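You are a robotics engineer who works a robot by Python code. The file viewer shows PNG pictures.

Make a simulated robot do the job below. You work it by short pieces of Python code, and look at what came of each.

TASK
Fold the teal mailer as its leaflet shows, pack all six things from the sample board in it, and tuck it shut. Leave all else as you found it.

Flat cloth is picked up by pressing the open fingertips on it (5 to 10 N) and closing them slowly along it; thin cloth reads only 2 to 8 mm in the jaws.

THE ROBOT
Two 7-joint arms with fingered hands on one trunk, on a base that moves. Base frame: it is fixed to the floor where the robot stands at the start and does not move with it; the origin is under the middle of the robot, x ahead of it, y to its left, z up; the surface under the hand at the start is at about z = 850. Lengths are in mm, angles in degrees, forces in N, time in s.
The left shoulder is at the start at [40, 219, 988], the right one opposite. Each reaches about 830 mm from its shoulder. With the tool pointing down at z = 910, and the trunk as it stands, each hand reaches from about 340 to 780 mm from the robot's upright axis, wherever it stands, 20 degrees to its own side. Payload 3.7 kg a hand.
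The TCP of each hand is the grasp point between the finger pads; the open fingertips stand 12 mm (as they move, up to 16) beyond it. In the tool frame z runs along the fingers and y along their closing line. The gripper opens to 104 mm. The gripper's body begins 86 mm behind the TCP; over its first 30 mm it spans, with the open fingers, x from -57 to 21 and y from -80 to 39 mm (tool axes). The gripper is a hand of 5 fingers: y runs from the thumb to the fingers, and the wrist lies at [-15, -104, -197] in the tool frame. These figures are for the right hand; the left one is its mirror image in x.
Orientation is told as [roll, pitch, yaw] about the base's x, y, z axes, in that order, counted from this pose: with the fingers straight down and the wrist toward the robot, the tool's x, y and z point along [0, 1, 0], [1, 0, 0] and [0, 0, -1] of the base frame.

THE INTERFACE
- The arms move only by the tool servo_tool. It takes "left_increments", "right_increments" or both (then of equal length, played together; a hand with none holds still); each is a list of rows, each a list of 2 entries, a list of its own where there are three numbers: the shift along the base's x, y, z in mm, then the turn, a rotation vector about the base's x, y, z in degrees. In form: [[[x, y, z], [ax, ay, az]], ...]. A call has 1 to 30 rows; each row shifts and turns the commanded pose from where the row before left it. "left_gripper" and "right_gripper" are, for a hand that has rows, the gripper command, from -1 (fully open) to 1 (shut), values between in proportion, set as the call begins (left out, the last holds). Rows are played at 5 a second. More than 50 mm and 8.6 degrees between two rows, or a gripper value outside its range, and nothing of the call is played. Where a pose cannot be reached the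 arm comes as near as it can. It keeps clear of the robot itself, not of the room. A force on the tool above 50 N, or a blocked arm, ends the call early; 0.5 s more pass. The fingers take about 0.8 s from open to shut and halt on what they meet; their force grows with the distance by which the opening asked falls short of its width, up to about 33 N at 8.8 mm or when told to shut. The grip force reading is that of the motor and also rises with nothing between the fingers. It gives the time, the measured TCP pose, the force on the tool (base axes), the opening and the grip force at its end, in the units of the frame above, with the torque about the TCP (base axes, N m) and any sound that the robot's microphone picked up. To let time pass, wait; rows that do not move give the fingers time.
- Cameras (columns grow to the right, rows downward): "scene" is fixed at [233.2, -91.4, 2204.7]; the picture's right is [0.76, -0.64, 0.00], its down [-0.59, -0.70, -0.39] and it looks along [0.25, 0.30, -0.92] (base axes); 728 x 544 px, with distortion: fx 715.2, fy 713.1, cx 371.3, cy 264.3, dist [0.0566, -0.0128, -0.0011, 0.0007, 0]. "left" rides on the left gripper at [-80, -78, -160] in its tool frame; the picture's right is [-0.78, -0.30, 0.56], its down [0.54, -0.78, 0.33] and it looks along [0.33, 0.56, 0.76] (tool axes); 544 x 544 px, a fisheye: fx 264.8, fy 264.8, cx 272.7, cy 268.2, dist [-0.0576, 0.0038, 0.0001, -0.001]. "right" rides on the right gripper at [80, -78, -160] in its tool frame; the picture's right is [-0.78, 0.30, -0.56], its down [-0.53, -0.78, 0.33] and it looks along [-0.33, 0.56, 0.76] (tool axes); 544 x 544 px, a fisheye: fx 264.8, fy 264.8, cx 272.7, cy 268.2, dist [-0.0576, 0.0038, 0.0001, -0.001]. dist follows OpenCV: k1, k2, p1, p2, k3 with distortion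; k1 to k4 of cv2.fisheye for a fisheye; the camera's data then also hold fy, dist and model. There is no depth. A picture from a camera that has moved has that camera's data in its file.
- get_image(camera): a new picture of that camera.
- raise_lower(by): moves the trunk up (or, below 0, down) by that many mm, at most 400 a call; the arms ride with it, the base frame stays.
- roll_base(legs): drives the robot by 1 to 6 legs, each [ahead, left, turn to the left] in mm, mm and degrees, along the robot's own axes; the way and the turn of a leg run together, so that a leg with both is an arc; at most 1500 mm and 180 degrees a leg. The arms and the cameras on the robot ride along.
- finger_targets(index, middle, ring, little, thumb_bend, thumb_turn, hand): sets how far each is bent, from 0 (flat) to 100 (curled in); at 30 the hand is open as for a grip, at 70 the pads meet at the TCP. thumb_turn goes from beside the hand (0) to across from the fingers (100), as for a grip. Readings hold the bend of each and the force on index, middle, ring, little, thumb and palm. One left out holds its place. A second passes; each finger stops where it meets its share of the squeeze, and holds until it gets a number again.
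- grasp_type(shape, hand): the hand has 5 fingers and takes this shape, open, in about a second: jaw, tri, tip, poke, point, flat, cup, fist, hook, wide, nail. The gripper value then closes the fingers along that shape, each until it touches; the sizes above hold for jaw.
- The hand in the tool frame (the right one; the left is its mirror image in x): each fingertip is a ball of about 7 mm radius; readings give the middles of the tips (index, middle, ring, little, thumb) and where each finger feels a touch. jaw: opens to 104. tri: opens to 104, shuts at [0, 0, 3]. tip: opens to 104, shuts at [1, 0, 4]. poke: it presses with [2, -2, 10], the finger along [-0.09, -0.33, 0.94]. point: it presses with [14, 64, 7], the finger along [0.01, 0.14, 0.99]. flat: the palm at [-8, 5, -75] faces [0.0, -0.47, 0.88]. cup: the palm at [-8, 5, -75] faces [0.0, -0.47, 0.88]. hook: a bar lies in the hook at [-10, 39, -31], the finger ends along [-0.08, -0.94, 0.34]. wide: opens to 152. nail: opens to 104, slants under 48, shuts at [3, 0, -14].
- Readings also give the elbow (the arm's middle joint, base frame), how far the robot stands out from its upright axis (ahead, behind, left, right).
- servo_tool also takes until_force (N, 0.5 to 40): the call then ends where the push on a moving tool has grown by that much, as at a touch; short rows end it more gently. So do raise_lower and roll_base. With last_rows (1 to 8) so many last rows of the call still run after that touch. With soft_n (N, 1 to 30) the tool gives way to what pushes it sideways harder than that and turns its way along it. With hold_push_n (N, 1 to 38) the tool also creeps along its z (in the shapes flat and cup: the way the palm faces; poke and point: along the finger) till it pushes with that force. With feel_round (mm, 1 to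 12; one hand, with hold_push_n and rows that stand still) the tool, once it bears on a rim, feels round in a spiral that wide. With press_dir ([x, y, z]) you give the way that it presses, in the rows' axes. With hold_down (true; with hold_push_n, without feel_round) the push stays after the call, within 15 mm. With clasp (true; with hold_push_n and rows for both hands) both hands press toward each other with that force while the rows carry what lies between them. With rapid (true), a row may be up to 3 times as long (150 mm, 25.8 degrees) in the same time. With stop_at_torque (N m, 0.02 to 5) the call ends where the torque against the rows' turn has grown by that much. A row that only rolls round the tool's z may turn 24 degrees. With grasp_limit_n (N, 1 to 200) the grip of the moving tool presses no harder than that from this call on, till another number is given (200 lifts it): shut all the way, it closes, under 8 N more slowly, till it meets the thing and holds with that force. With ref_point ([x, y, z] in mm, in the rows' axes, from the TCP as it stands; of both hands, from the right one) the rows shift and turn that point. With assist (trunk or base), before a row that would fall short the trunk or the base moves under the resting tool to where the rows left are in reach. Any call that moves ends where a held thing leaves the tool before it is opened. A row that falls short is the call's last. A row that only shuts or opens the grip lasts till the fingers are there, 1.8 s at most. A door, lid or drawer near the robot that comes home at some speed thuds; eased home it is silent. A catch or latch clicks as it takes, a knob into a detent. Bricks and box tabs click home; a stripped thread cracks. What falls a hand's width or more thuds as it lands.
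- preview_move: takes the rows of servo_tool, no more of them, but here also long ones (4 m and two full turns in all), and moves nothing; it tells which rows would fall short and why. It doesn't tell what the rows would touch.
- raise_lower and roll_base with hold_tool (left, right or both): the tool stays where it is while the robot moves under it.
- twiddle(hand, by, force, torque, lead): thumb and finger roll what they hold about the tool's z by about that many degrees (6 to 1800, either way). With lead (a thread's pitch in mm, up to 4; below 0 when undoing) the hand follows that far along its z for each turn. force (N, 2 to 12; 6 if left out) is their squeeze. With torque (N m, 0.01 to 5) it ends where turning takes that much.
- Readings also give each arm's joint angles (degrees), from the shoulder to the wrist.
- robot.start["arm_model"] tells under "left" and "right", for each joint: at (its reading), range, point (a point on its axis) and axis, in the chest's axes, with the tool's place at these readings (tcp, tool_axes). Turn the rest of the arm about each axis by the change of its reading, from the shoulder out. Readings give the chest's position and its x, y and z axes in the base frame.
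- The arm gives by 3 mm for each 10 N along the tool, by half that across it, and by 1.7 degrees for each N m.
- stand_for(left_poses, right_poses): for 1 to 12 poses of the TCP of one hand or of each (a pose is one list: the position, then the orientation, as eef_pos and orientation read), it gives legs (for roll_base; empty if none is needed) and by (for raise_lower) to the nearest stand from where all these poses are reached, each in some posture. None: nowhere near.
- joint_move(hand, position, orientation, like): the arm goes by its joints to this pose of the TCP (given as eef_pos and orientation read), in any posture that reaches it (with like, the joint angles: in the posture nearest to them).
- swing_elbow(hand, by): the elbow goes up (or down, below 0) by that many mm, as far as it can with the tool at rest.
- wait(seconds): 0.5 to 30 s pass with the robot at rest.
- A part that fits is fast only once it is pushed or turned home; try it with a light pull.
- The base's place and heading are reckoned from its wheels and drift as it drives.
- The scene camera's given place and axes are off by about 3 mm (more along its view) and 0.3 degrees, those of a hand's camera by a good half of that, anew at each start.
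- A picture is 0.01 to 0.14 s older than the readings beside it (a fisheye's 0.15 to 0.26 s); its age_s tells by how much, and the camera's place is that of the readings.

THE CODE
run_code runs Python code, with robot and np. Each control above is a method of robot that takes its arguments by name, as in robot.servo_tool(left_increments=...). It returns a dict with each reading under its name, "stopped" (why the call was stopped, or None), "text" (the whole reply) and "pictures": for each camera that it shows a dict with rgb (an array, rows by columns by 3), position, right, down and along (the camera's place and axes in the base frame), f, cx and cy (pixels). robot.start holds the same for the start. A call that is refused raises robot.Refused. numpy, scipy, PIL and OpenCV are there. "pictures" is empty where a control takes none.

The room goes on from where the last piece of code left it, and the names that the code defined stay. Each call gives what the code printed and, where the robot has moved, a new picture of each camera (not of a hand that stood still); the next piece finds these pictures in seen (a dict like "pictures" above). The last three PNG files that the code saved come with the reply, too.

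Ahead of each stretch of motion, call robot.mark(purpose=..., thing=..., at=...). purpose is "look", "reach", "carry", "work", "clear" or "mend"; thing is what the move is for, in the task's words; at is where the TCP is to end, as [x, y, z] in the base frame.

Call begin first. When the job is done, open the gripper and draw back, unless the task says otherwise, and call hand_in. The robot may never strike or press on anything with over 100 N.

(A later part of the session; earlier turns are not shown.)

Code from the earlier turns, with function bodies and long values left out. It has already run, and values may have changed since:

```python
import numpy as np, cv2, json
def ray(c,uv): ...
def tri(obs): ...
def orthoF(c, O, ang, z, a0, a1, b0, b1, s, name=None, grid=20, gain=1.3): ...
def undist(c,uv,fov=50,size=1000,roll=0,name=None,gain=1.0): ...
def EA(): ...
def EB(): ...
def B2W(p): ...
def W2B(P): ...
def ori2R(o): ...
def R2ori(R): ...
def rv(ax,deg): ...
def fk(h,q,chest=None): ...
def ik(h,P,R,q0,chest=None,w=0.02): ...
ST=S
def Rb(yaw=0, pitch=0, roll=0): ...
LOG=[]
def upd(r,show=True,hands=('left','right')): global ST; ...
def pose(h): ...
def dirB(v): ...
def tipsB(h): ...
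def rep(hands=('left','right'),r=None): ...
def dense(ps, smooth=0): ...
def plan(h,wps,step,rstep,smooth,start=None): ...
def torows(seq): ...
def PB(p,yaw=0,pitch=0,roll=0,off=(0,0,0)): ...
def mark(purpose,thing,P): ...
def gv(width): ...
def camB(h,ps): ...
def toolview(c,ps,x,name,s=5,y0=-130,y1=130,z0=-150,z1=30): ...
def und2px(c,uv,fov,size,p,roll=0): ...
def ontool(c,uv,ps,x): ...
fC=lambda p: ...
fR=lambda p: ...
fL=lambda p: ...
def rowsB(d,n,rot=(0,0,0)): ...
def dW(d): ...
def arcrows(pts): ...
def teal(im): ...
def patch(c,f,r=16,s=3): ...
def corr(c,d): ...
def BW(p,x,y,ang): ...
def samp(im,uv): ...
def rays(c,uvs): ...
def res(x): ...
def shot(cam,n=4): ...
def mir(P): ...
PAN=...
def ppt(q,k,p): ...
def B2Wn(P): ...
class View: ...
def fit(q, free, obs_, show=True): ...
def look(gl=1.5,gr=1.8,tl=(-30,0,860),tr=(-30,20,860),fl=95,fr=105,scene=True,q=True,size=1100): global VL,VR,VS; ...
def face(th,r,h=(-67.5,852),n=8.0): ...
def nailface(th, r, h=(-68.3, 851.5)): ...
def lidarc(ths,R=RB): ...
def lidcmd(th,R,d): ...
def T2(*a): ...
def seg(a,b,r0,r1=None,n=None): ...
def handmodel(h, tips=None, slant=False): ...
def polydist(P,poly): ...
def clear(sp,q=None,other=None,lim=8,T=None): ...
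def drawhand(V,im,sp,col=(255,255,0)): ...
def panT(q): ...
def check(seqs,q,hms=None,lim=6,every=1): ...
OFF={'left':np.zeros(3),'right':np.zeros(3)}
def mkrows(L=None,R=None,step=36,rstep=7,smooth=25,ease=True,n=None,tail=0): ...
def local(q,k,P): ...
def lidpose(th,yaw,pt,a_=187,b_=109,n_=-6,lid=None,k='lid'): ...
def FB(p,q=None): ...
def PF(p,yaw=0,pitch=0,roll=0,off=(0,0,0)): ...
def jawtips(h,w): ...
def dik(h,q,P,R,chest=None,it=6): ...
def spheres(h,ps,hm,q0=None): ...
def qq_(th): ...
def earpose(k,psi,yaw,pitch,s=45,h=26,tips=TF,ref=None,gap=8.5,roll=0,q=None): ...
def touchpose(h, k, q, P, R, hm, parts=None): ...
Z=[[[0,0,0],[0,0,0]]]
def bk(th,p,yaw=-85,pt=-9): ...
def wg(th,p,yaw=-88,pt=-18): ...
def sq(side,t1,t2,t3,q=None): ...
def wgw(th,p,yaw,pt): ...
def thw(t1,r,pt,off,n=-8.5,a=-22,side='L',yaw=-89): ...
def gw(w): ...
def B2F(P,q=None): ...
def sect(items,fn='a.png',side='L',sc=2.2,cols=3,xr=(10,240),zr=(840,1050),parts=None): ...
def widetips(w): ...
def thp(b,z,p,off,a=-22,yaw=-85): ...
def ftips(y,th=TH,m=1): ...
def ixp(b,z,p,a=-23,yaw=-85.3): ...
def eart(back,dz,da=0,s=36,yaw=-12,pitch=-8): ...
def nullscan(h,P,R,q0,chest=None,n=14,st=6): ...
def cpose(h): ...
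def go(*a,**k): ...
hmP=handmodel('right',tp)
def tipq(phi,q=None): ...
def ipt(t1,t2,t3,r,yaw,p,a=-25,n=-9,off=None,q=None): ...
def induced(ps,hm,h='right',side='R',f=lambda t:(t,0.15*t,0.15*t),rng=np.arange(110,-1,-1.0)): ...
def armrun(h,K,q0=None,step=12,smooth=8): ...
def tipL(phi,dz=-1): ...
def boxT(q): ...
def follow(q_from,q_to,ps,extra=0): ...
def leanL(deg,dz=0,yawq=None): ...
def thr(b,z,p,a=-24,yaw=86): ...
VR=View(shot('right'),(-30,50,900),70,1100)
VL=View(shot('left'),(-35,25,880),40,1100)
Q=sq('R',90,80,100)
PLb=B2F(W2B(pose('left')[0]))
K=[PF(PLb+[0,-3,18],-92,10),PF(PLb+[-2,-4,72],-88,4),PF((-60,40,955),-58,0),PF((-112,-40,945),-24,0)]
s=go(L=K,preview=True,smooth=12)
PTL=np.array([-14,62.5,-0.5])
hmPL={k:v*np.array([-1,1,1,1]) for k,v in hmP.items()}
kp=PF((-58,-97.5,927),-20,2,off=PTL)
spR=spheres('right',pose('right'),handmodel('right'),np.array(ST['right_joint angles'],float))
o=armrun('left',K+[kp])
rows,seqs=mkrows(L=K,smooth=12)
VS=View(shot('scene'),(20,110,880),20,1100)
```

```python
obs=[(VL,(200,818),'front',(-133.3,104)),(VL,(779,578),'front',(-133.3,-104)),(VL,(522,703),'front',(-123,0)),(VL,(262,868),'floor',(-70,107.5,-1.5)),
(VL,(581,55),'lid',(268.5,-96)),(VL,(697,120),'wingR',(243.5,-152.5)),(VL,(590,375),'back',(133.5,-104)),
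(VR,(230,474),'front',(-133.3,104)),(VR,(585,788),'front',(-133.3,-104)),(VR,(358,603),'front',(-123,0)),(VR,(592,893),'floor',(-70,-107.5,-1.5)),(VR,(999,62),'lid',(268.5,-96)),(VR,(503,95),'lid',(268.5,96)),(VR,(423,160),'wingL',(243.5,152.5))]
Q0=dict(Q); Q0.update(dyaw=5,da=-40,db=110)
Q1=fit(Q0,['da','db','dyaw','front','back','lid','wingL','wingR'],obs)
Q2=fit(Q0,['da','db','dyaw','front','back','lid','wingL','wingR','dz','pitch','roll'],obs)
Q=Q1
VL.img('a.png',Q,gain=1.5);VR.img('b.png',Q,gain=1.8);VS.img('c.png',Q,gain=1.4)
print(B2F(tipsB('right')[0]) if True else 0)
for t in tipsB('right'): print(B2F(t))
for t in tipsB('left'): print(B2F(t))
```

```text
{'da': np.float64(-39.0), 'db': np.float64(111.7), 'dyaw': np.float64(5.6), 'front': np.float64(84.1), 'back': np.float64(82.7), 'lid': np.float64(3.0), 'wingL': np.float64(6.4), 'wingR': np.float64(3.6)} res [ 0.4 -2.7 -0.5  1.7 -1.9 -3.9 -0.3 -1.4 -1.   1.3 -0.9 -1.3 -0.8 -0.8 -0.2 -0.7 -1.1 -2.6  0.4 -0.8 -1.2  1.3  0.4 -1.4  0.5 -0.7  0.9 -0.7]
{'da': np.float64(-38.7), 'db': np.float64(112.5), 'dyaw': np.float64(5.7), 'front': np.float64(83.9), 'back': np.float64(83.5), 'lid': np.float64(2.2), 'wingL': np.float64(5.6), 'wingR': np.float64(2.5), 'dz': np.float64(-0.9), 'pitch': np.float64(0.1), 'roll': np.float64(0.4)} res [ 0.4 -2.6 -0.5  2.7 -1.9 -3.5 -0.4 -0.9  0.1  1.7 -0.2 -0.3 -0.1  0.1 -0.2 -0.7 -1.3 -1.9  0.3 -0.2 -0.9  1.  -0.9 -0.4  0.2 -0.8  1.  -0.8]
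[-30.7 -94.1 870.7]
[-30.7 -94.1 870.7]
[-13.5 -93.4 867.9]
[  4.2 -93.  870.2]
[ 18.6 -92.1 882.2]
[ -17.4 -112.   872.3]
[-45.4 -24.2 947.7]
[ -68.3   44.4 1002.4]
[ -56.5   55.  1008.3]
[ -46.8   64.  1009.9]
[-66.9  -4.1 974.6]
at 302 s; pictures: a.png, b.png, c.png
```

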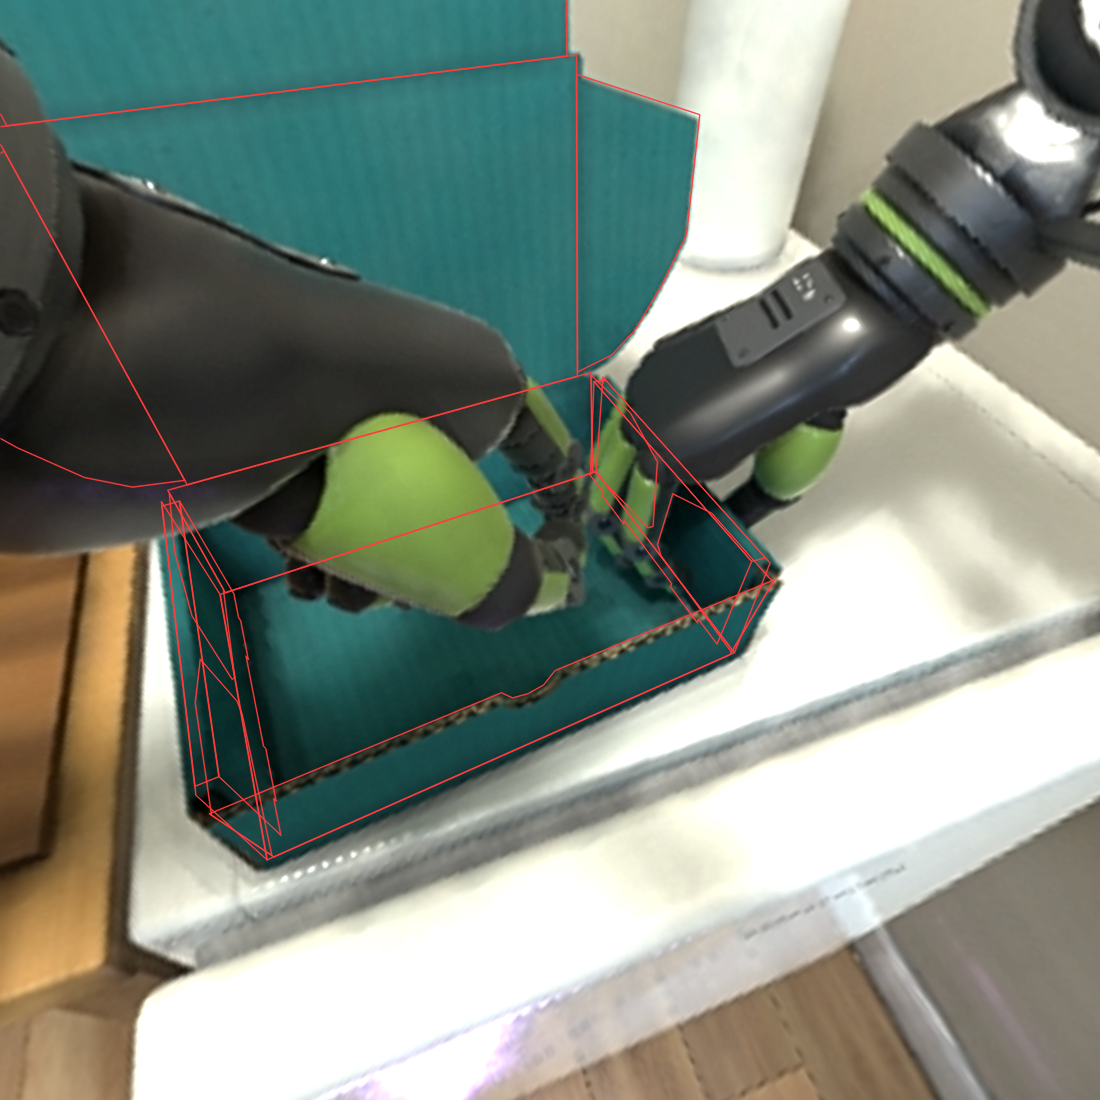

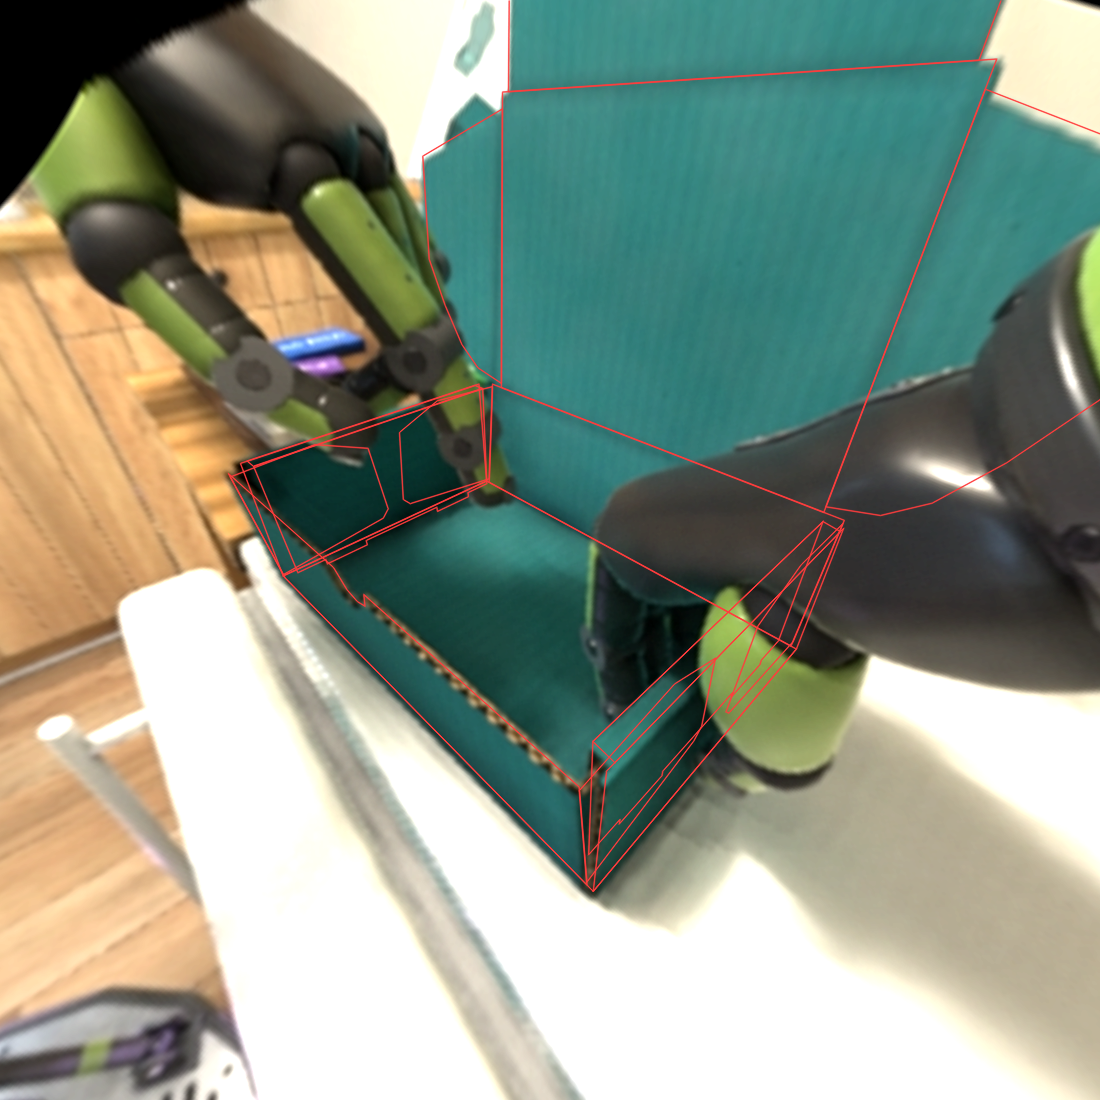

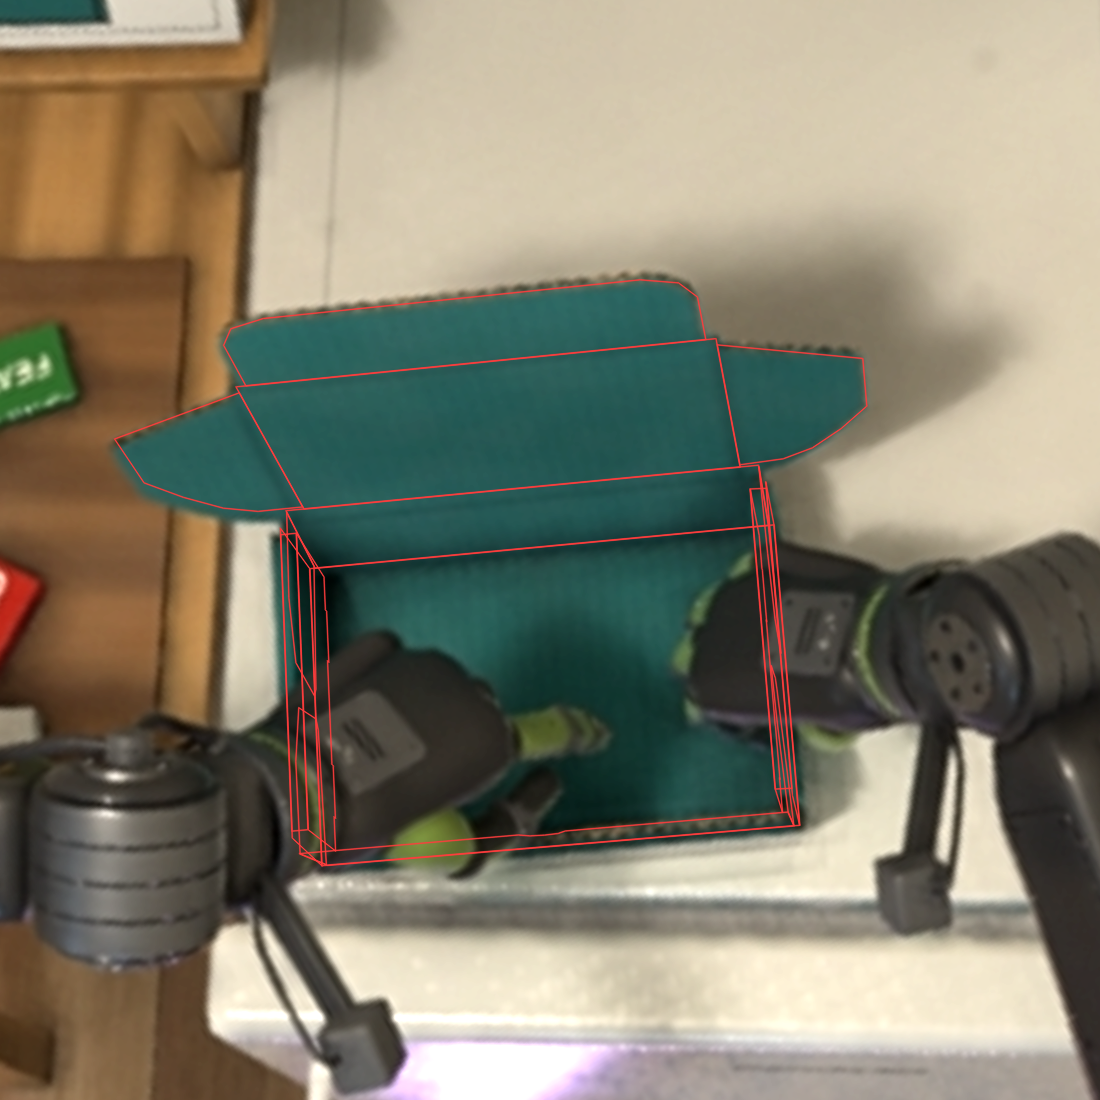

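```python
for r in LOG[-6:]:
    t=r if isinstance(r,str) else (r.get('text','') if isinstance(r,dict) else str(r))
    print([l for l in t.split('\n') if 'heard' in l or 'stop' in l][:3])
V1=View(VR.c,FB((-55,-103,895)),32,1000); V1.img('a.png',None,gain=2.2)
V2=View(VL.c,FB((-40,-100,885)),28,1000); V2.img('b.png',None,gain=2.4)
V3=View(VL.c,FB((-20,100,885)),50,1000); V3.img('c.png',None,gain=2.6)
```

```text
[]
[]
[]
[]
['stops so far: 1, the hardest at 52 N', 'stopped in row 14 (left hand): the force on the tool passed its limit at 52 N (the readings are from after the stop); the commanded pose is now the measured one']
['stops so far: 1, the hardest at 52 N']
at 302 s; pictures: a.png, b.png, c.png
```

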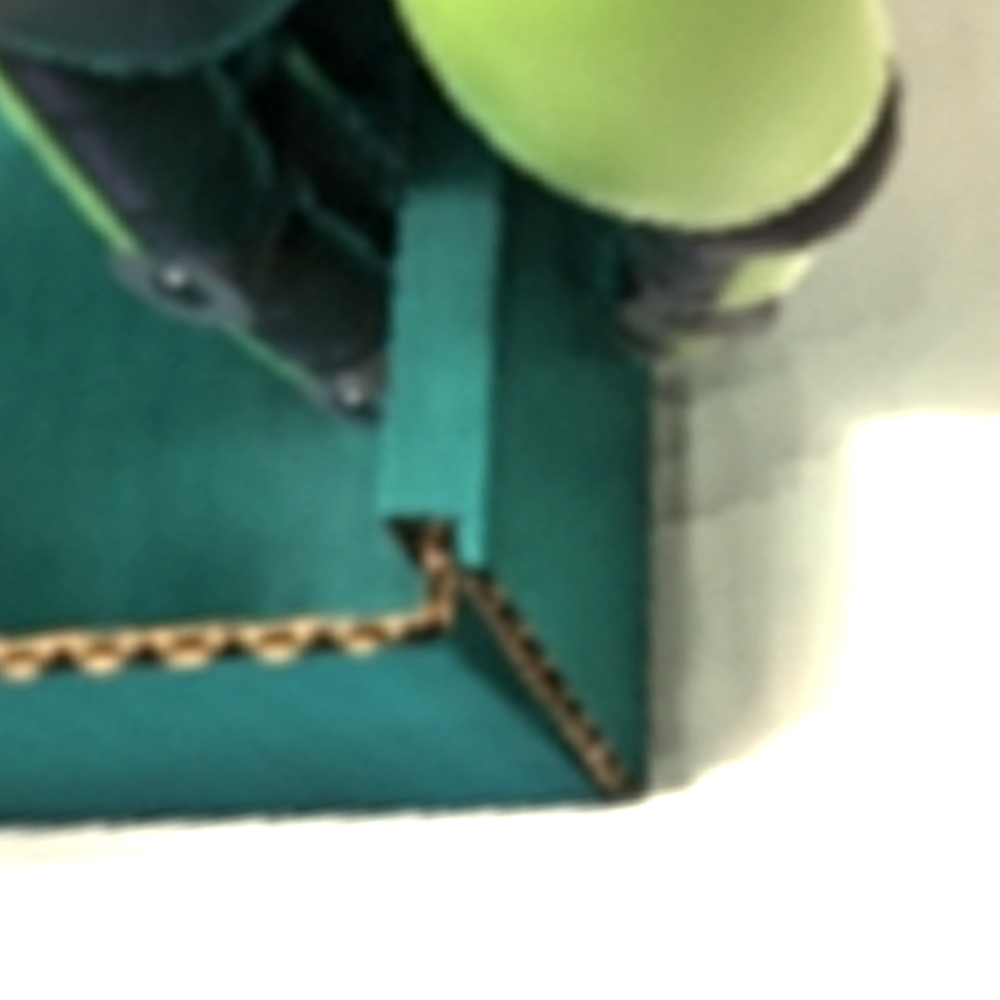

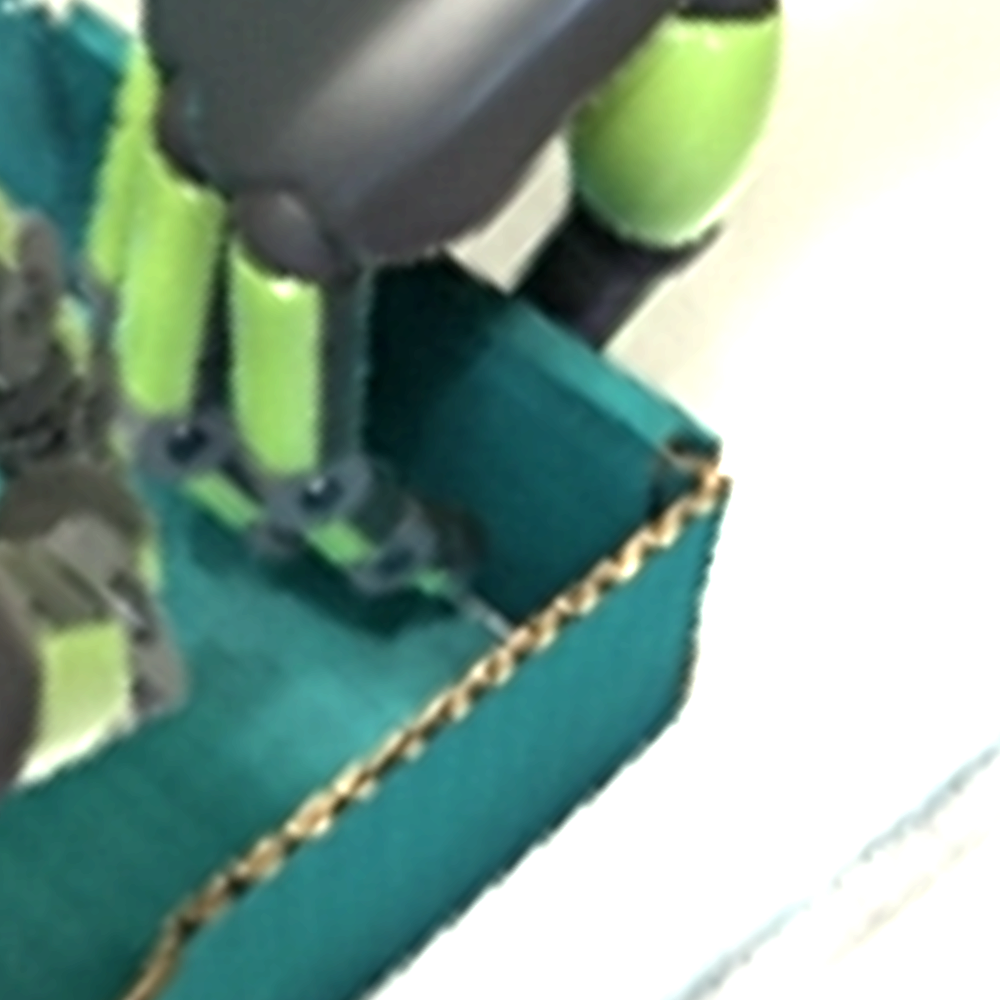

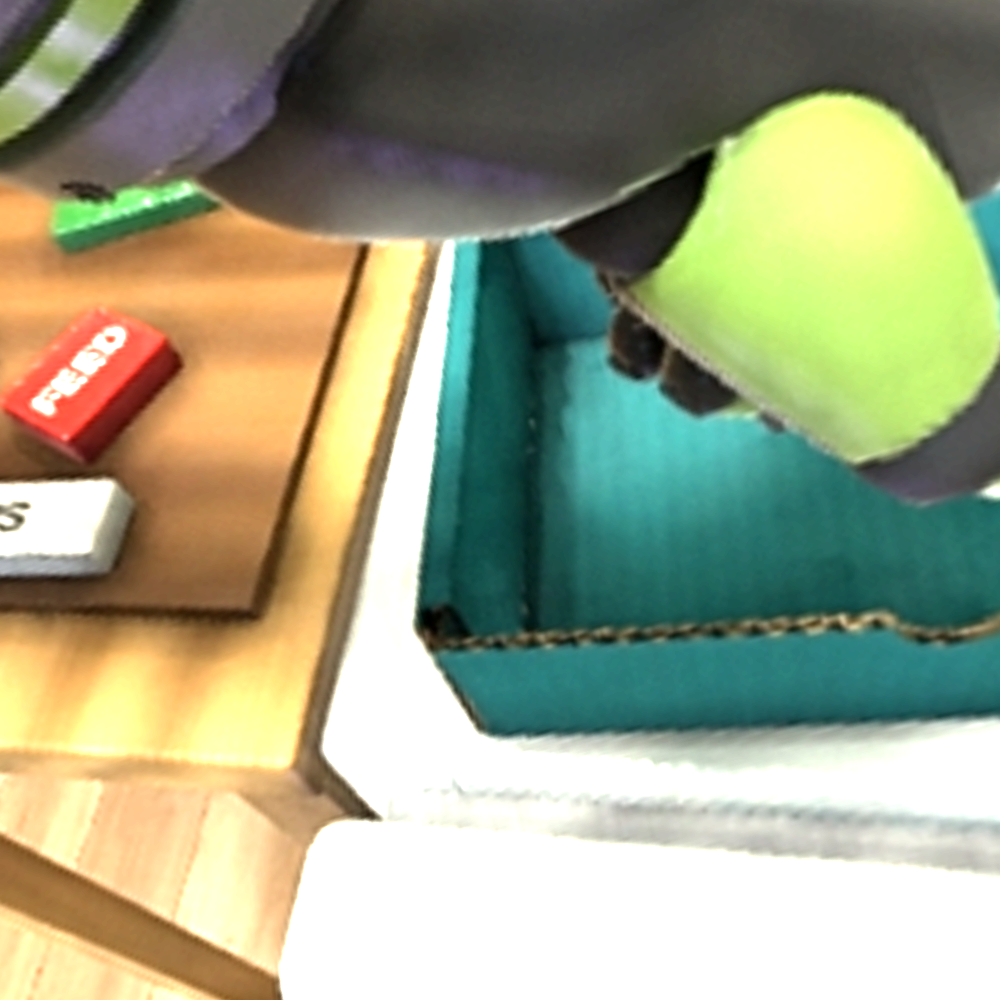

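```python
def T2v(*ob):
    A=np.zeros((3,3));b=np.zeros(3);ls=[]
    for v,px in ob:
        d=ray(v.c,v.uv(px)); d=d/np.linalg.norm(d); o=np.array(v.c['position']); M=np.eye(3)-np.outer(d,d); A+=M;b+=M@o; ls.append((o,M))
    p=np.linalg.solve(A,b); return W2B(p),[round(float(np.linalg.norm(M@(p-o))),1) for o,M in ls]
for a,b in [((380,520),(655,452)),((480,565),(722,447)),((440,620),(722,485))]:
    p,e=T2v((V1,a),(V2,b)); print(B2F(p),e)
for i,r in enumerate(LOG[-22:]):
    P=np.array(r['right_eef_pos']);R=ori2R(r['right_orientation']) if 'right_orientation' in r else None
    print(len(LOG)-22+i,r.get('time'),[l for l in r['text'].split('\n') if 'heard' in l], 'Rtip',W2B(P+R@np.array(r['right_fingertips'][0])),'F',dirB(r['right_force']),'Lff',r['left_finger forces'],r['left_grip_width'])
```

```text
[ -68.4 -100.4  917.8] [0.4, 0.4]
[ -72.8 -108.5  916.4] [0.8, 0.8]
[ -76.3 -104.8  914.3] [0.8, 0.8]
114 260.0 [] Rtip [-44.4 217.5 928.7] F [-0.1 -0.2  1.1] Lff [3.3, 0.8, 0.0, 0.6, 4.4, 0.0] 8.3
115 262.0 [] Rtip [-42.8 221.2 923.9] F [-6.2 -2.9 21.7] Lff [6.2, 1.3, 0.0, 0.0, 5.1, 0.1] 7.3
116 262.9 [] Rtip [-41.7 217.5 924.8] F [0.4 1.1 8.4] Lff [4.7, 4.0, 0.1, 0.1, 5.1, 0.0] 6.9
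117 265.4 ['heard: click, click'] Rtip [-43.  217.3 922.5] F [-5.  -2.4 35.3] Lff [3.7, 4.7, 0.1, 0.3, 4.6, 0.0] 6.7
118 267.4 [] Rtip [-87.1  63.6 940. ] F [0.6 0.5 0.5] Lff [7.8, 2.7, 0.1, 0.1, 5.4, 0.0] 5.4
119 268.2 [] Rtip [-87.3  63.6 939.8] F [ 0.7  0.1 -0.3] Lff [5.9, 3.3, 0.0, 0.0, 5.3, 0.0] 5.4
120 270.8 [] Rtip [-78.6 -91.5 865.2] F [ 0.5 -0.3 -0.7] Lff [21.7, 9.0, 0.8, 1.2, 32.7, 0.0] 0.2
121 272.3 [] Rtip [-78.6 -91.4 865.2] F [ 0.1  1.4 -0.1] Lff [22.7, 10.0, 1.0, 1.2, 36.7, 0.1] 0.2
122 274.8 [] Rtip [-60.4 -79.6 902.9] F [-0.9 -0.  -1.1] Lff [21.0, 15.1, 2.2, 0.1, 33.1, 0.0] 0.2
123 276.2 [] Rtip [-61.6 -79.3 903.1] F [-0.7 -1.1 -1. ] Lff [41.9, 39.6, 2.6, 0.0, 42.5, 0.0] 1.3
124 278.4 [] Rtip [-61.4  -2.5 970.9] F [ 0.3 -1.   0.5] Lff [19.1, 13.0, 2.2, 0.0, 26.1, 0.1] 1.5
125 279.4 [] Rtip [-57.1 -10.5 963.3] F [-0.6 -2.   0.8] Lff [20.9, 10.9, 4.7, 0.0, 26.2, 0.0] 2.2
126 283.2 [] Rtip [-59.3 -18.2 954.1] F [-0.3 -0.8  0.5] Lff [20.0, 15.6, 3.9, 0.1, 26.9, 0.0] 2.0
127 286.1 [] Rtip [-54.   67.6 916.5] F [-0.3 -0.4  2.5] Lff [17.6, 17.4, 7.6, 0.0, 27.0, 0.0] 1.3
128 287.6 [] Rtip [-54.4  60.7 885.2] F [0.  0.7 3.1] Lff [16.5, 19.7, 7.1, 0.0, 26.4, 0.0] 1.2
129 289.0 [] Rtip [-56.1  61.2 879.8] F [-1.  -1.1  3.3] Lff [15.4, 19.3, 7.1, 0.1, 26.7, 0.1] 1.2
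130 290.3 [] Rtip [-58.1  58.7 879. ] F [-1.3 -0.2  2.2] Lff [14.6, 19.5, 7.6, 0.0, 26.4, 0.1] 1.2
131 291.8 [] Rtip [-59.7  48.7 866.6] F [-0.6  2.   1.4] Lff [15.3, 19.6, 7.4, 0.0, 25.8, 0.0] 1.2
132 293.9 [] Rtip [-59.5  46.3 867.1] F [-1.9 -7.7  4.6] Lff [12.6, 18.7, 7.5, 0.1, 27.1, 0.0] 1.3
133 296.0 [] Rtip [-61.4  36.7 866.2] F [-0.5 -6.2  2.2] Lff [13.5, 15.7, 7.6, 0.0, 28.6, 0.0] 1.2
134 300.8 [] Rtip [-62.   -4.8 872.3] F [  6.2 -24.8   1.8] Lff [0.0, 0.0, 0.1, 0.1, 29.8, 0.0] 37.8
135 302.4 [] Rtip [-60.5  15.1 870.7] F [0.  0.1 2.5] Lff [0.0, 0.0, 0.0, 0.0, 0.1, 0.0] 0.2
at 302 s; pictures: none, as the robot has not moved
```

```python
print(PTL, ST['left_fingertips'][0])
K=[PF((-57,-72,948),-30,2,0,PTL),PF((-57,-99.5,932),-20,2,0,PTL)]
seqs=go(L=K,step=22,rstep=5,smooth=15,preview=True)
check(seqs,Q,lim=8)
for yaw in (-10,-20,-30,-40):
    ps=PF((-57,-100,923),yaw,2,0,PTL)
    spL=spheres('left',ps,handmodel('left'),np.array(ST['left_joint angles'],float)); spR=spheres('right',pose('right'),handmodel('right'),np.array(ST['right_joint angles'],float))
    print(yaw,clear(spL,Q,spR,10))
```

```text
[-14.   62.5  -0.5] [-14.5, 62.4, -0.5]
8 rows; every row is in reach
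3 left index/other index:15 index/other palm:12 indextip/other index:15 indextip/other palm:13
4 left index/other index:12 index/other palm:8 indextip/other index:12 indextip/other palm:9
5 left index/other index:11 index/other palm:4 indextip/other index:11 indextip/other palm:6
6 left index/other index:13 index/other palm:-1 indextip/other index:13 indextip/other palm:5
7 left index/other thumb:13 index/other palm:-4 indextip/other thumb:16 indextip/other palm:8
8 left index/other thumb:7 index/other palm:-5 indextip/sideR:8 indextip/ridgeR:5 indextip/inR:5 indextip/other thumb:11 indextip/other palm:11
-10 index/efR:9 index/sideR:7 index/ridgeR:5 index/inR:5 index/other index:19 index/other thumb:7 index/other palm:-4 indextip/efR:1 indextip/sideR:0 indextip/ridgeR:-4 indextip/inR:-4 indextip/other thumb:13 indextip/other palm:17
-20 index/efR:9 index/sideR:7 index/ridgeR:5 index/inR:5 index/other index:20 index/other thumb:6 index/other palm:-4 indextip/efR:1 indextip/sideR:0 indextip/ridgeR:-4 indextip/inR:-4 indextip/other thumb:13 indextip/other palm:17
-30 index/efR:9 index/sideR:7 index/ridgeR:5 index/inR:5 index/other thumb:6 index/other palm:-4 indextip/efR:1 indextip/sideR:0 indextip/ridgeR:-4 indextip/inR:-4 indextip/other thumb:13 indextip/other palm:17
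-40 index/efR:9 index/sideR:7 index/ridgeR:5 index/inR:5 index/other thumb:5 index/other palm:-4 indextip/efR:1 indextip/sideR:0 indextip/ridgeR:-4 indextip/inR:-4 indextip/other thumb:13 indextip/other palm:18
at 302 s; pictures: scene
```

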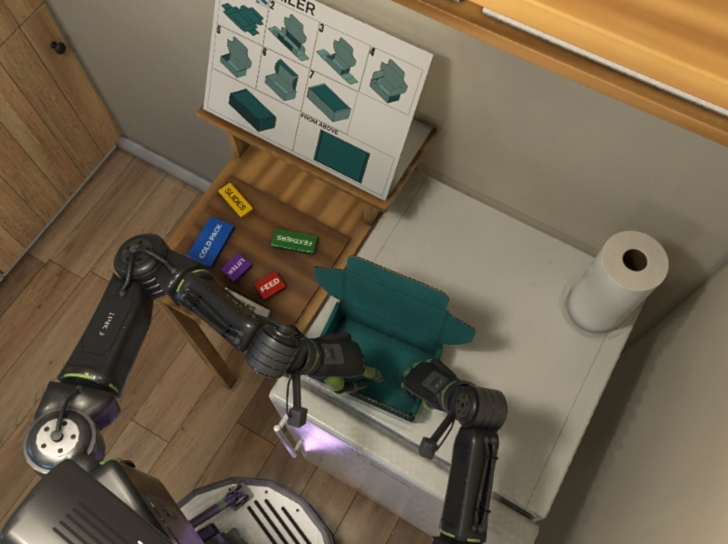

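```python
def mind(spA,spB):
    best=(1e9,None,None)
    for k,v in spA.items():
        if k=='_e': continue
        for n,w in spB.items():
            if n=='_e': continue
            d=(np.linalg.norm(v[:,None,:3]-w[None,:,:3],axis=-1)-v[:,None,3]-w[None,:,3]).min()
            if d<best[0]: best=(round(float(d),1),k,n)
    return best
spR=spheres('right',pose('right'),handmodel('right'),np.array(ST['right_joint angles'],float))
for a in (-58,-61,-63):
    print(a,[ (p,mind(spheres('left',PF((a,-100,924),-20,p,0,PTL),handmodel('left')),spR)) for p in (2,-2,-5,-8)])
# the same measure at the successful left press
r=LOG[117]
ST0=ST; ST={**ST,**r}
print('then',mind(spheres('right',pose('right'),handmodel('right')),spheres('left',pose('left'),handmodel('left')))); rep()
ST={**ST0,**LOG[114]}
print('then',mind(spheres('right',pose('right'),handmodel('right')),spheres('left',pose('left'),handmodel('left')))); rep()
ST=ST0
```

```text
-58 [(2, (-3.0, 'index', 'palm')), (-2, (-0.5, 'index', 'palm')), (-5, (1.2, 'index', 'palm')), (-8, (2.7, 'index', 'palm'))]
-61 [(2, (-0.1, 'index', 'palm')), (-2, (2.5, 'index', 'palm')), (-5, (4.0, 'index', 'palm')), (-8, (5.6, 'index', 'palm'))]
-63 [(2, (1.8, 'index', 'palm')), (-2, (4.3, 'index', 'palm')), (-5, (5.9, 'index', 'palm')), (-8, (7.5, 'index', 'palm'))]
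then (2.4, 'index', 'palm')
t 265.4 stopped: None
   | left_mean force: [4.83, 1.54, 0.36]
   | left_touch: [[-6.9, -0.9, 4.1], [9.3, 1.0, 7.9], -, [42.2, -1.5, -12.3], [0.0, -11.7, 2.2]]
   | right_mean force: [-5.38, -4.92, 32.57]
   | right_touch: [[16.1, 74.1, 2.1], -, -, -, -]
   | right joints allow a turn about the tool's z of: [110.0, -130.0]
   | heard: click, click
  left tcpB [-12.2 216.8 864.2] rpyB [ -0.2   2.6 -89.5] F [ 4.3 -0.4 -0.1] w 6.7 ff [3.7, 4.7, 0.1, 0.3, 4.6, 0.0] elbowB [-167.2  547.  1043.3]
  right tcpB [-100.8  179.2  914.6] rpyB [ 1.2 -4.6 21.1] F [-5.  -2.4 35.3] w 0.0 ff [36.7, 0.0, 0.0, 0.0, 0.0, 0.0] elbowB [-321.2 -131.4 1000.4]
then (-1.6, 'index', 'palm')
t 260.0 stopped: None
   | left_touch: [[-5.6, -0.4, 3.4], [10.1, -1.5, 3.1], -, [41.9, -2.3, -11.9], [0.9, -10.6, 2.2]]
   | right joints allow a turn about the tool's z of: [100.0, -120.0]
  left tcpB [-12.2 216.1 863. ] rpyB [ -0.5   2.5 -89.7] F [-0.6  0.9  2.8] w 8.3 ff [3.3, 0.8, 0.0, 0.6, 4.4, 0.0] elbowB [-167.8  550.7 1044.6]
  right tcpB [-97.4 182.7 930.6] rpyB [ 0.   2.1 20.7] F [-0.1 -0.2  1.1] w 96.0 ff [0.0, 0.0, 0.0, 0.0, 0.0, 0.1] elbowB [-303.6 -110.4 1027.8]
at 302 s; pictures: none, as the robot has not moved
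```

```python
PTL=np.array([-14.5,62.4,-0.5])
K=[PF((-66,-75,944),-28,1,0,PTL),PF((-66,-97,936),-20,0.5,0,PTL),PF((-61.5,-99.5,930),-20,0.5,0,PTL)]
seqs=go(L=K,step=16,rstep=5,smooth=8,preview=True)
spR=spheres('right',pose('right'),handmodel('right'))
print([mind(spheres('left',p,handmodel('left')),spR)[0] for p in seqs['left']])
mark('reach','right inner wall of the mailer',K[-1])
go(L=K,step=16,rstep=5,smooth=8)
upd(robot.servo_tool(right_increments=[Z]*3,right_gripper=1,grasp_limit_n=6))
print([B2F(t) for t in tipsB('right')],B2F(tipsB('left')[0]))
V1=View(shot('right'),FB((-55,-103,905)),36,1000); V1.img('a.png',Q,gain=2.2)
V2=View(shot('left'),FB((-55,-100,905)),36,1000); V2.img('b.png',Q,gain=2.2)
```

```text
9 rows; every row is in reach
[31.0, 27.0, 20.2, 15.1, 12.5, 11.0, 9.0, 6.2, 3.4, 0.4]
t 305.3 stopped: None
   | right_touch: [[3.3, 5.2, -0.1], [-13.3, 13.0, 2.8], [-27.6, 19.9, 0.4], [-42.1, 26.6, -12.3], [-14.1, 3.2, -1.8]]
   | left joints allow a turn about the tool's z of: [200.0, -110.0]
   | stops so far: 1, the hardest at 52 N
  left tcpB [-149.2   37.   929.9] rpyB [ -0.1   0.8 -14.2] F [0.4 0.4 0.8] w 95.9 ff [0.0, 0.1, 0.0, 0.0, 0.0, 0.0] elbowB [-126.2  348.7 1110.8]
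Traceback (most recent call last):
  File "code206", line 9, in <module>
    upd(robot.servo_tool(right_increments=[Z]*3,right_gripper=1,grasp_limit_n=6))
        ~~~~~~~~~~~~~~~~^^^^^^^^^^^^^^^^^^^^^^^^^^^^^^^^^^^^^^^^^^^^^^^^^^^^^^^^
Refused: a row must be a list of 2 entries
at 305 s; pictures: scene, left
```

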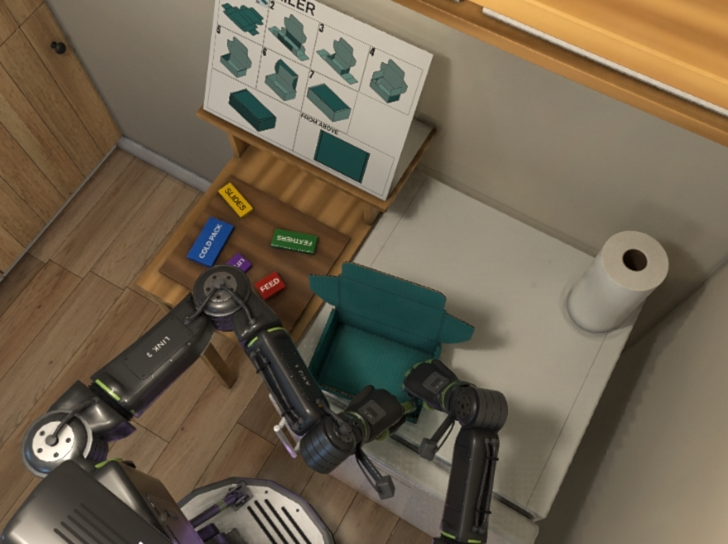

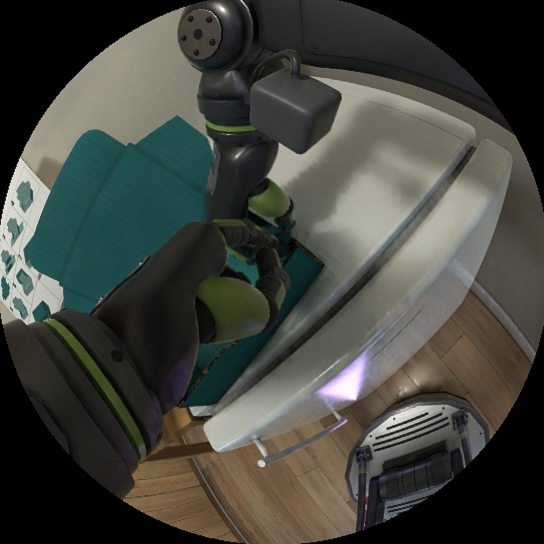

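```python
print(Z); rep()
print([B2F(t) for t in tipsB('right')],B2F(tipsB('left')[0]))
VR=View(shot('right'),(-30,100,890),90,1100); VR.img('a.png',Q,gain=1.8)
VL=View(shot('left'),FB((-55,-70,905)),70,1100); VL.img('b.png',Q,gain=1.8)
VS=View(shot('scene'),(20,110,880),20,1100); VS.img('c.png',Q,gain=1.4)
```

```text
[[[0, 0, 0], [0, 0, 0]]]
t 305.3 stopped: None
   | right_touch: [[3.3, 5.2, -0.1], [-13.3, 13.0, 2.8], [-27.6, 19.9, 0.4], [-42.1, 26.6, -12.3], [-14.1, 3.2, -1.8]]
   | left joints allow a turn about the tool's z of: [200.0, -110.0]
   | stops so far: 1, the hardest at 52 N
  left tcpB [-149.2   37.   929.9] rpyB [ -0.1   0.8 -14.2] F [0.4 0.4 0.8] w 95.9 ff [0.0, 0.1, 0.0, 0.0, 0.0, 0.0] elbowB [-126.2  348.7 1110.8]
  right tcpB [-59.4   1.6 870.8] rpyB [ 0.3  2.3 74.5] F [0.  0.  2.3] w 10.9 ff [13.7, 5.0, 2.4, 3.9, 25.0, 0.0] elbowB [-344.5 -174.  1005.8]
[array([-32.9, -98.9, 870.7]), array([-15.2, -95.9, 868.5]), array([  2.5, -95.8, 870.3]), array([ 17.5, -93.6, 882.5]), array([ -16.3, -113.6,  871.1])] [-63.7 -98.3 928.8]
at 305 s; pictures: a.png, b.png, c.png
```

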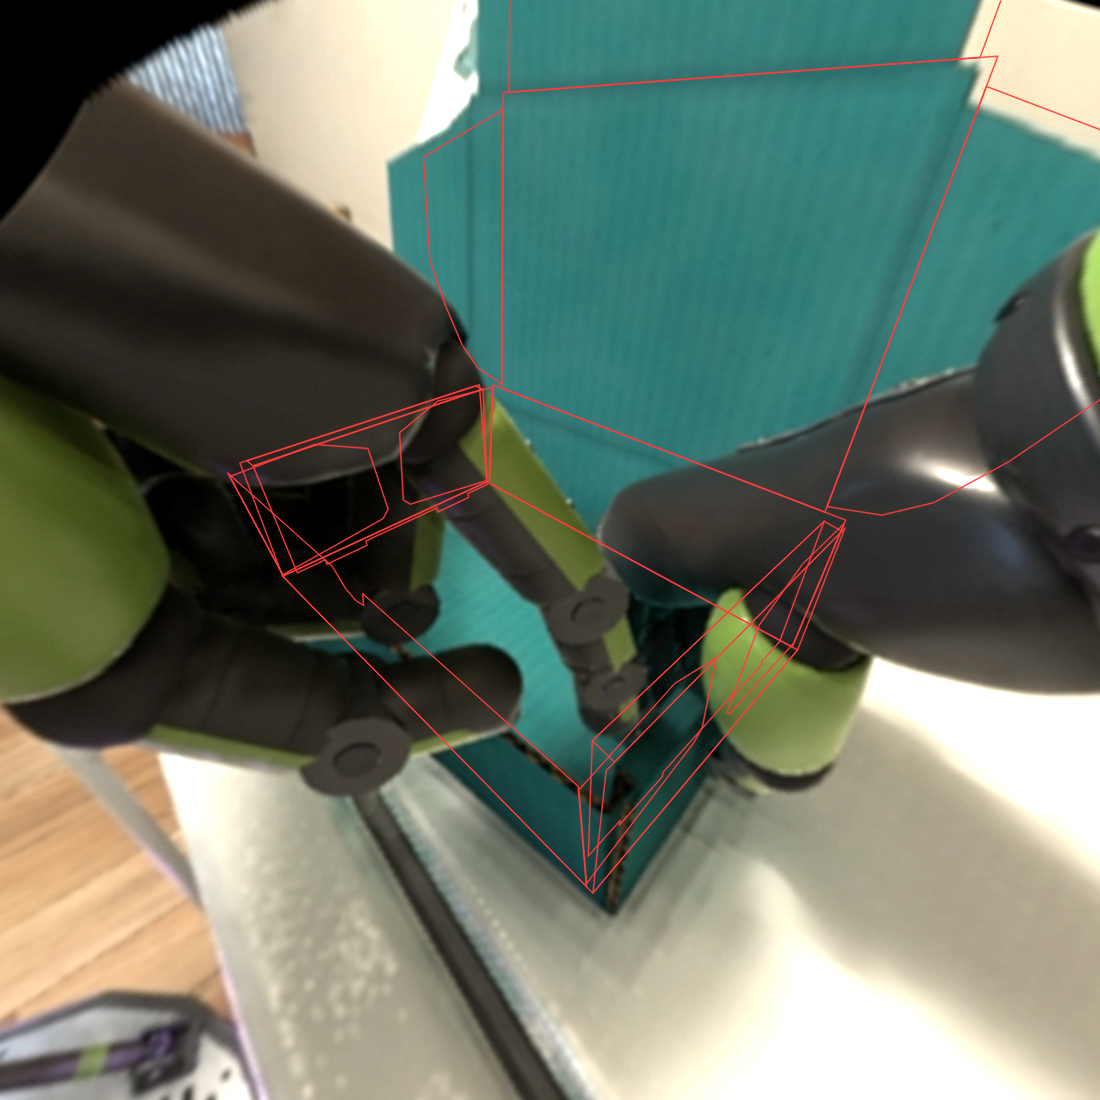

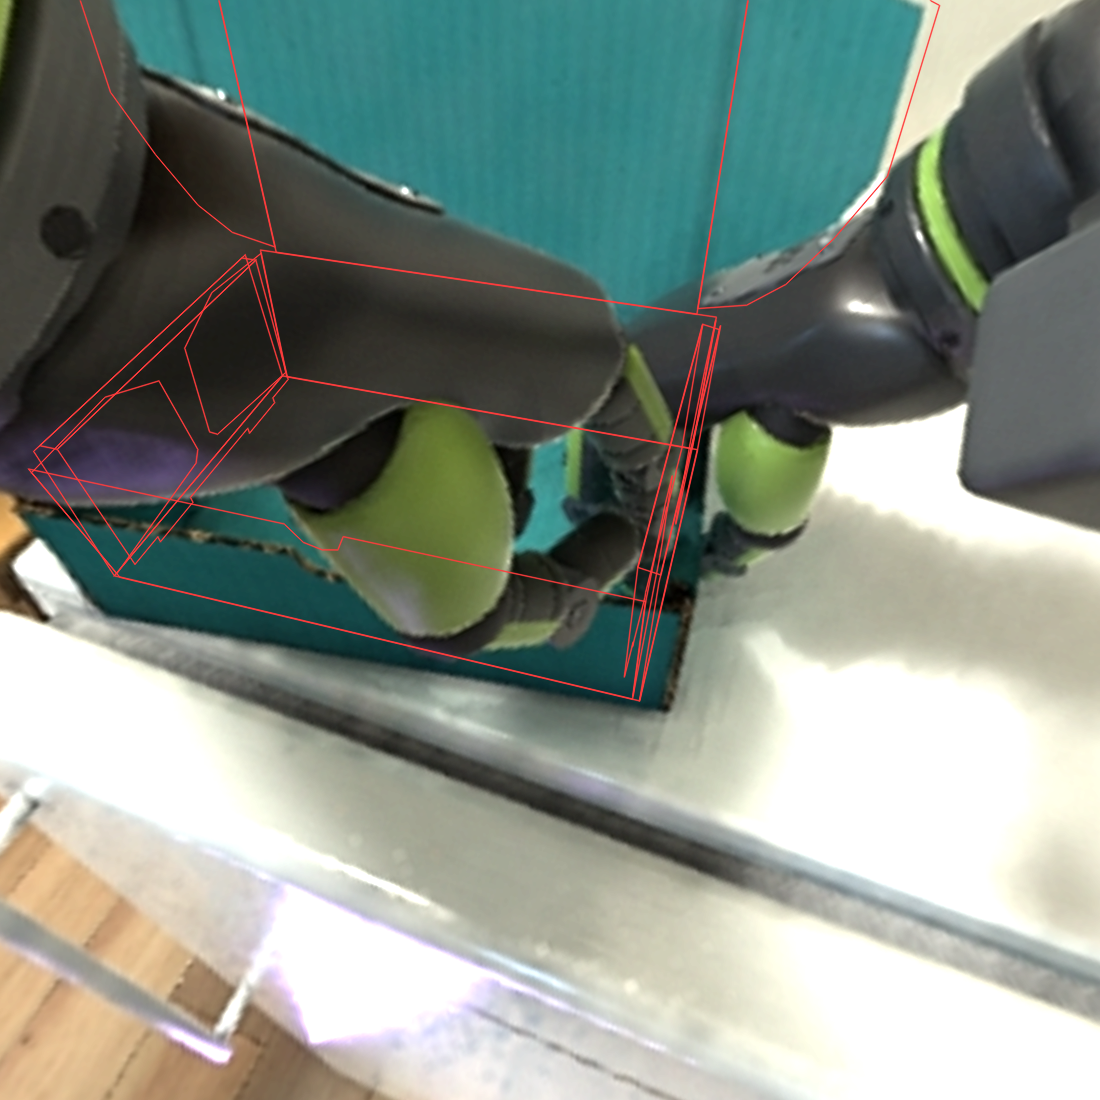

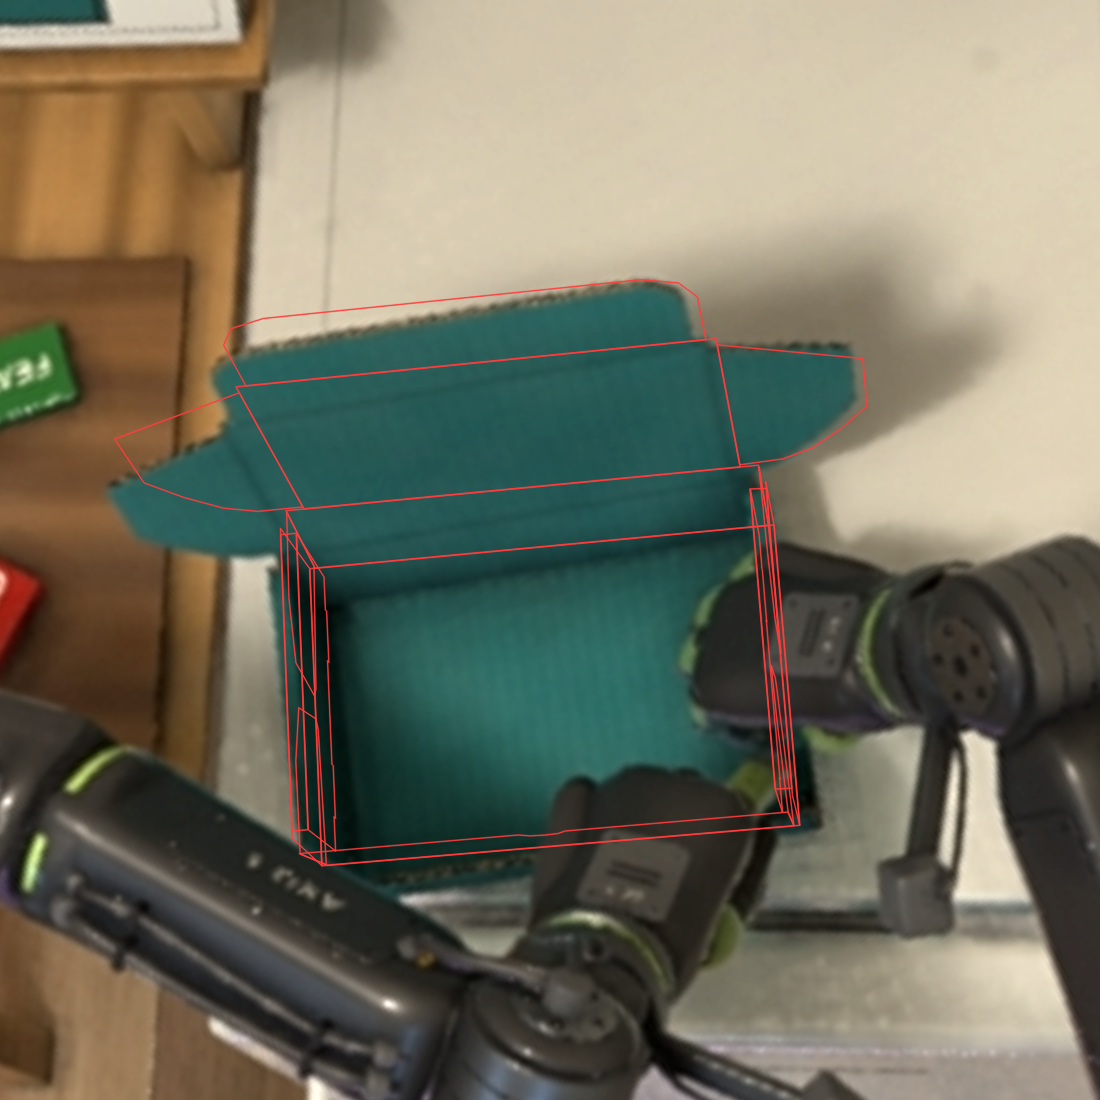

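```python
mark('work','right inner wall of the mailer',pose('right'))
upd(robot.servo_tool(right_increments=Z*3,right_gripper=1,grasp_limit_n=6))
print({k:v for k,v in ST.items() if k.startswith('right') and ('bend' in k or 'finger' in k)})
VR=View(shot('right'),(-30,100,890),90,1100); VR.img('a.png',None,gain=2.0)
VL=View(shot('left'),FB((-55,-70,905)),75,1100); VL.img('b.png',None,gain=1.8)
VS=View(shot('scene'),(20,110,880),20,1100); VS.img('c.png',None,gain=1.4)
```

```text
t 306.4 stopped: None
   | left_mean force: [-0.04, -0.1, 0.0]
   | right_mean force: [0.41, -0.08, 2.72]
   | right_touch: [[3.5, 5.5, 2.0], [-12.0, 13.2, 3.2], [-27.9, 20.2, 0.9], [-49.5, 26.8, -46.3], [-11.1, 2.9, -0.4]]
   | right joints allow a turn about the tool's z of: [60.0, -50.0]
   | stops so far: 1, the hardest at 52 N
  left tcpB [-149.1   37.   929.8] rpyB [ -0.1   0.8 -14.2] F [-0.7  0.6  1. ] w 95.9 ff [0.1, 0.0, 0.0, 0.1, 0.0, 0.0] elbowB [-126.2  348.7 1110.8]
  right tcpB [-58.6   0.8 872.1] rpyB [ 0.3  2.4 74.7] F [ 1.4 -0.1  4. ] w 10.7 ff [2.6, 1.9, 0.9, 0.7, 7.0, 0.1] elbowB [-345.5 -174.2 1005.8]
{'right_bend': [70.0, 62.0, 56.0, 53.0, 72.0, 100.0], 'right_finger forces': [2.6, 1.9, 0.9, 0.7, 7.0, 0.1], 'right_fingertips': [[5.1, 10.3, 1.2], [-10.3, 18.3, 2.8], [-25.9, 25.8, 0.6], [-41.0, 32.1, -11.6], [-14.2, -2.6, -0.9]]}
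at 306 s; pictures: scene, a.png, b.png, c.png
```

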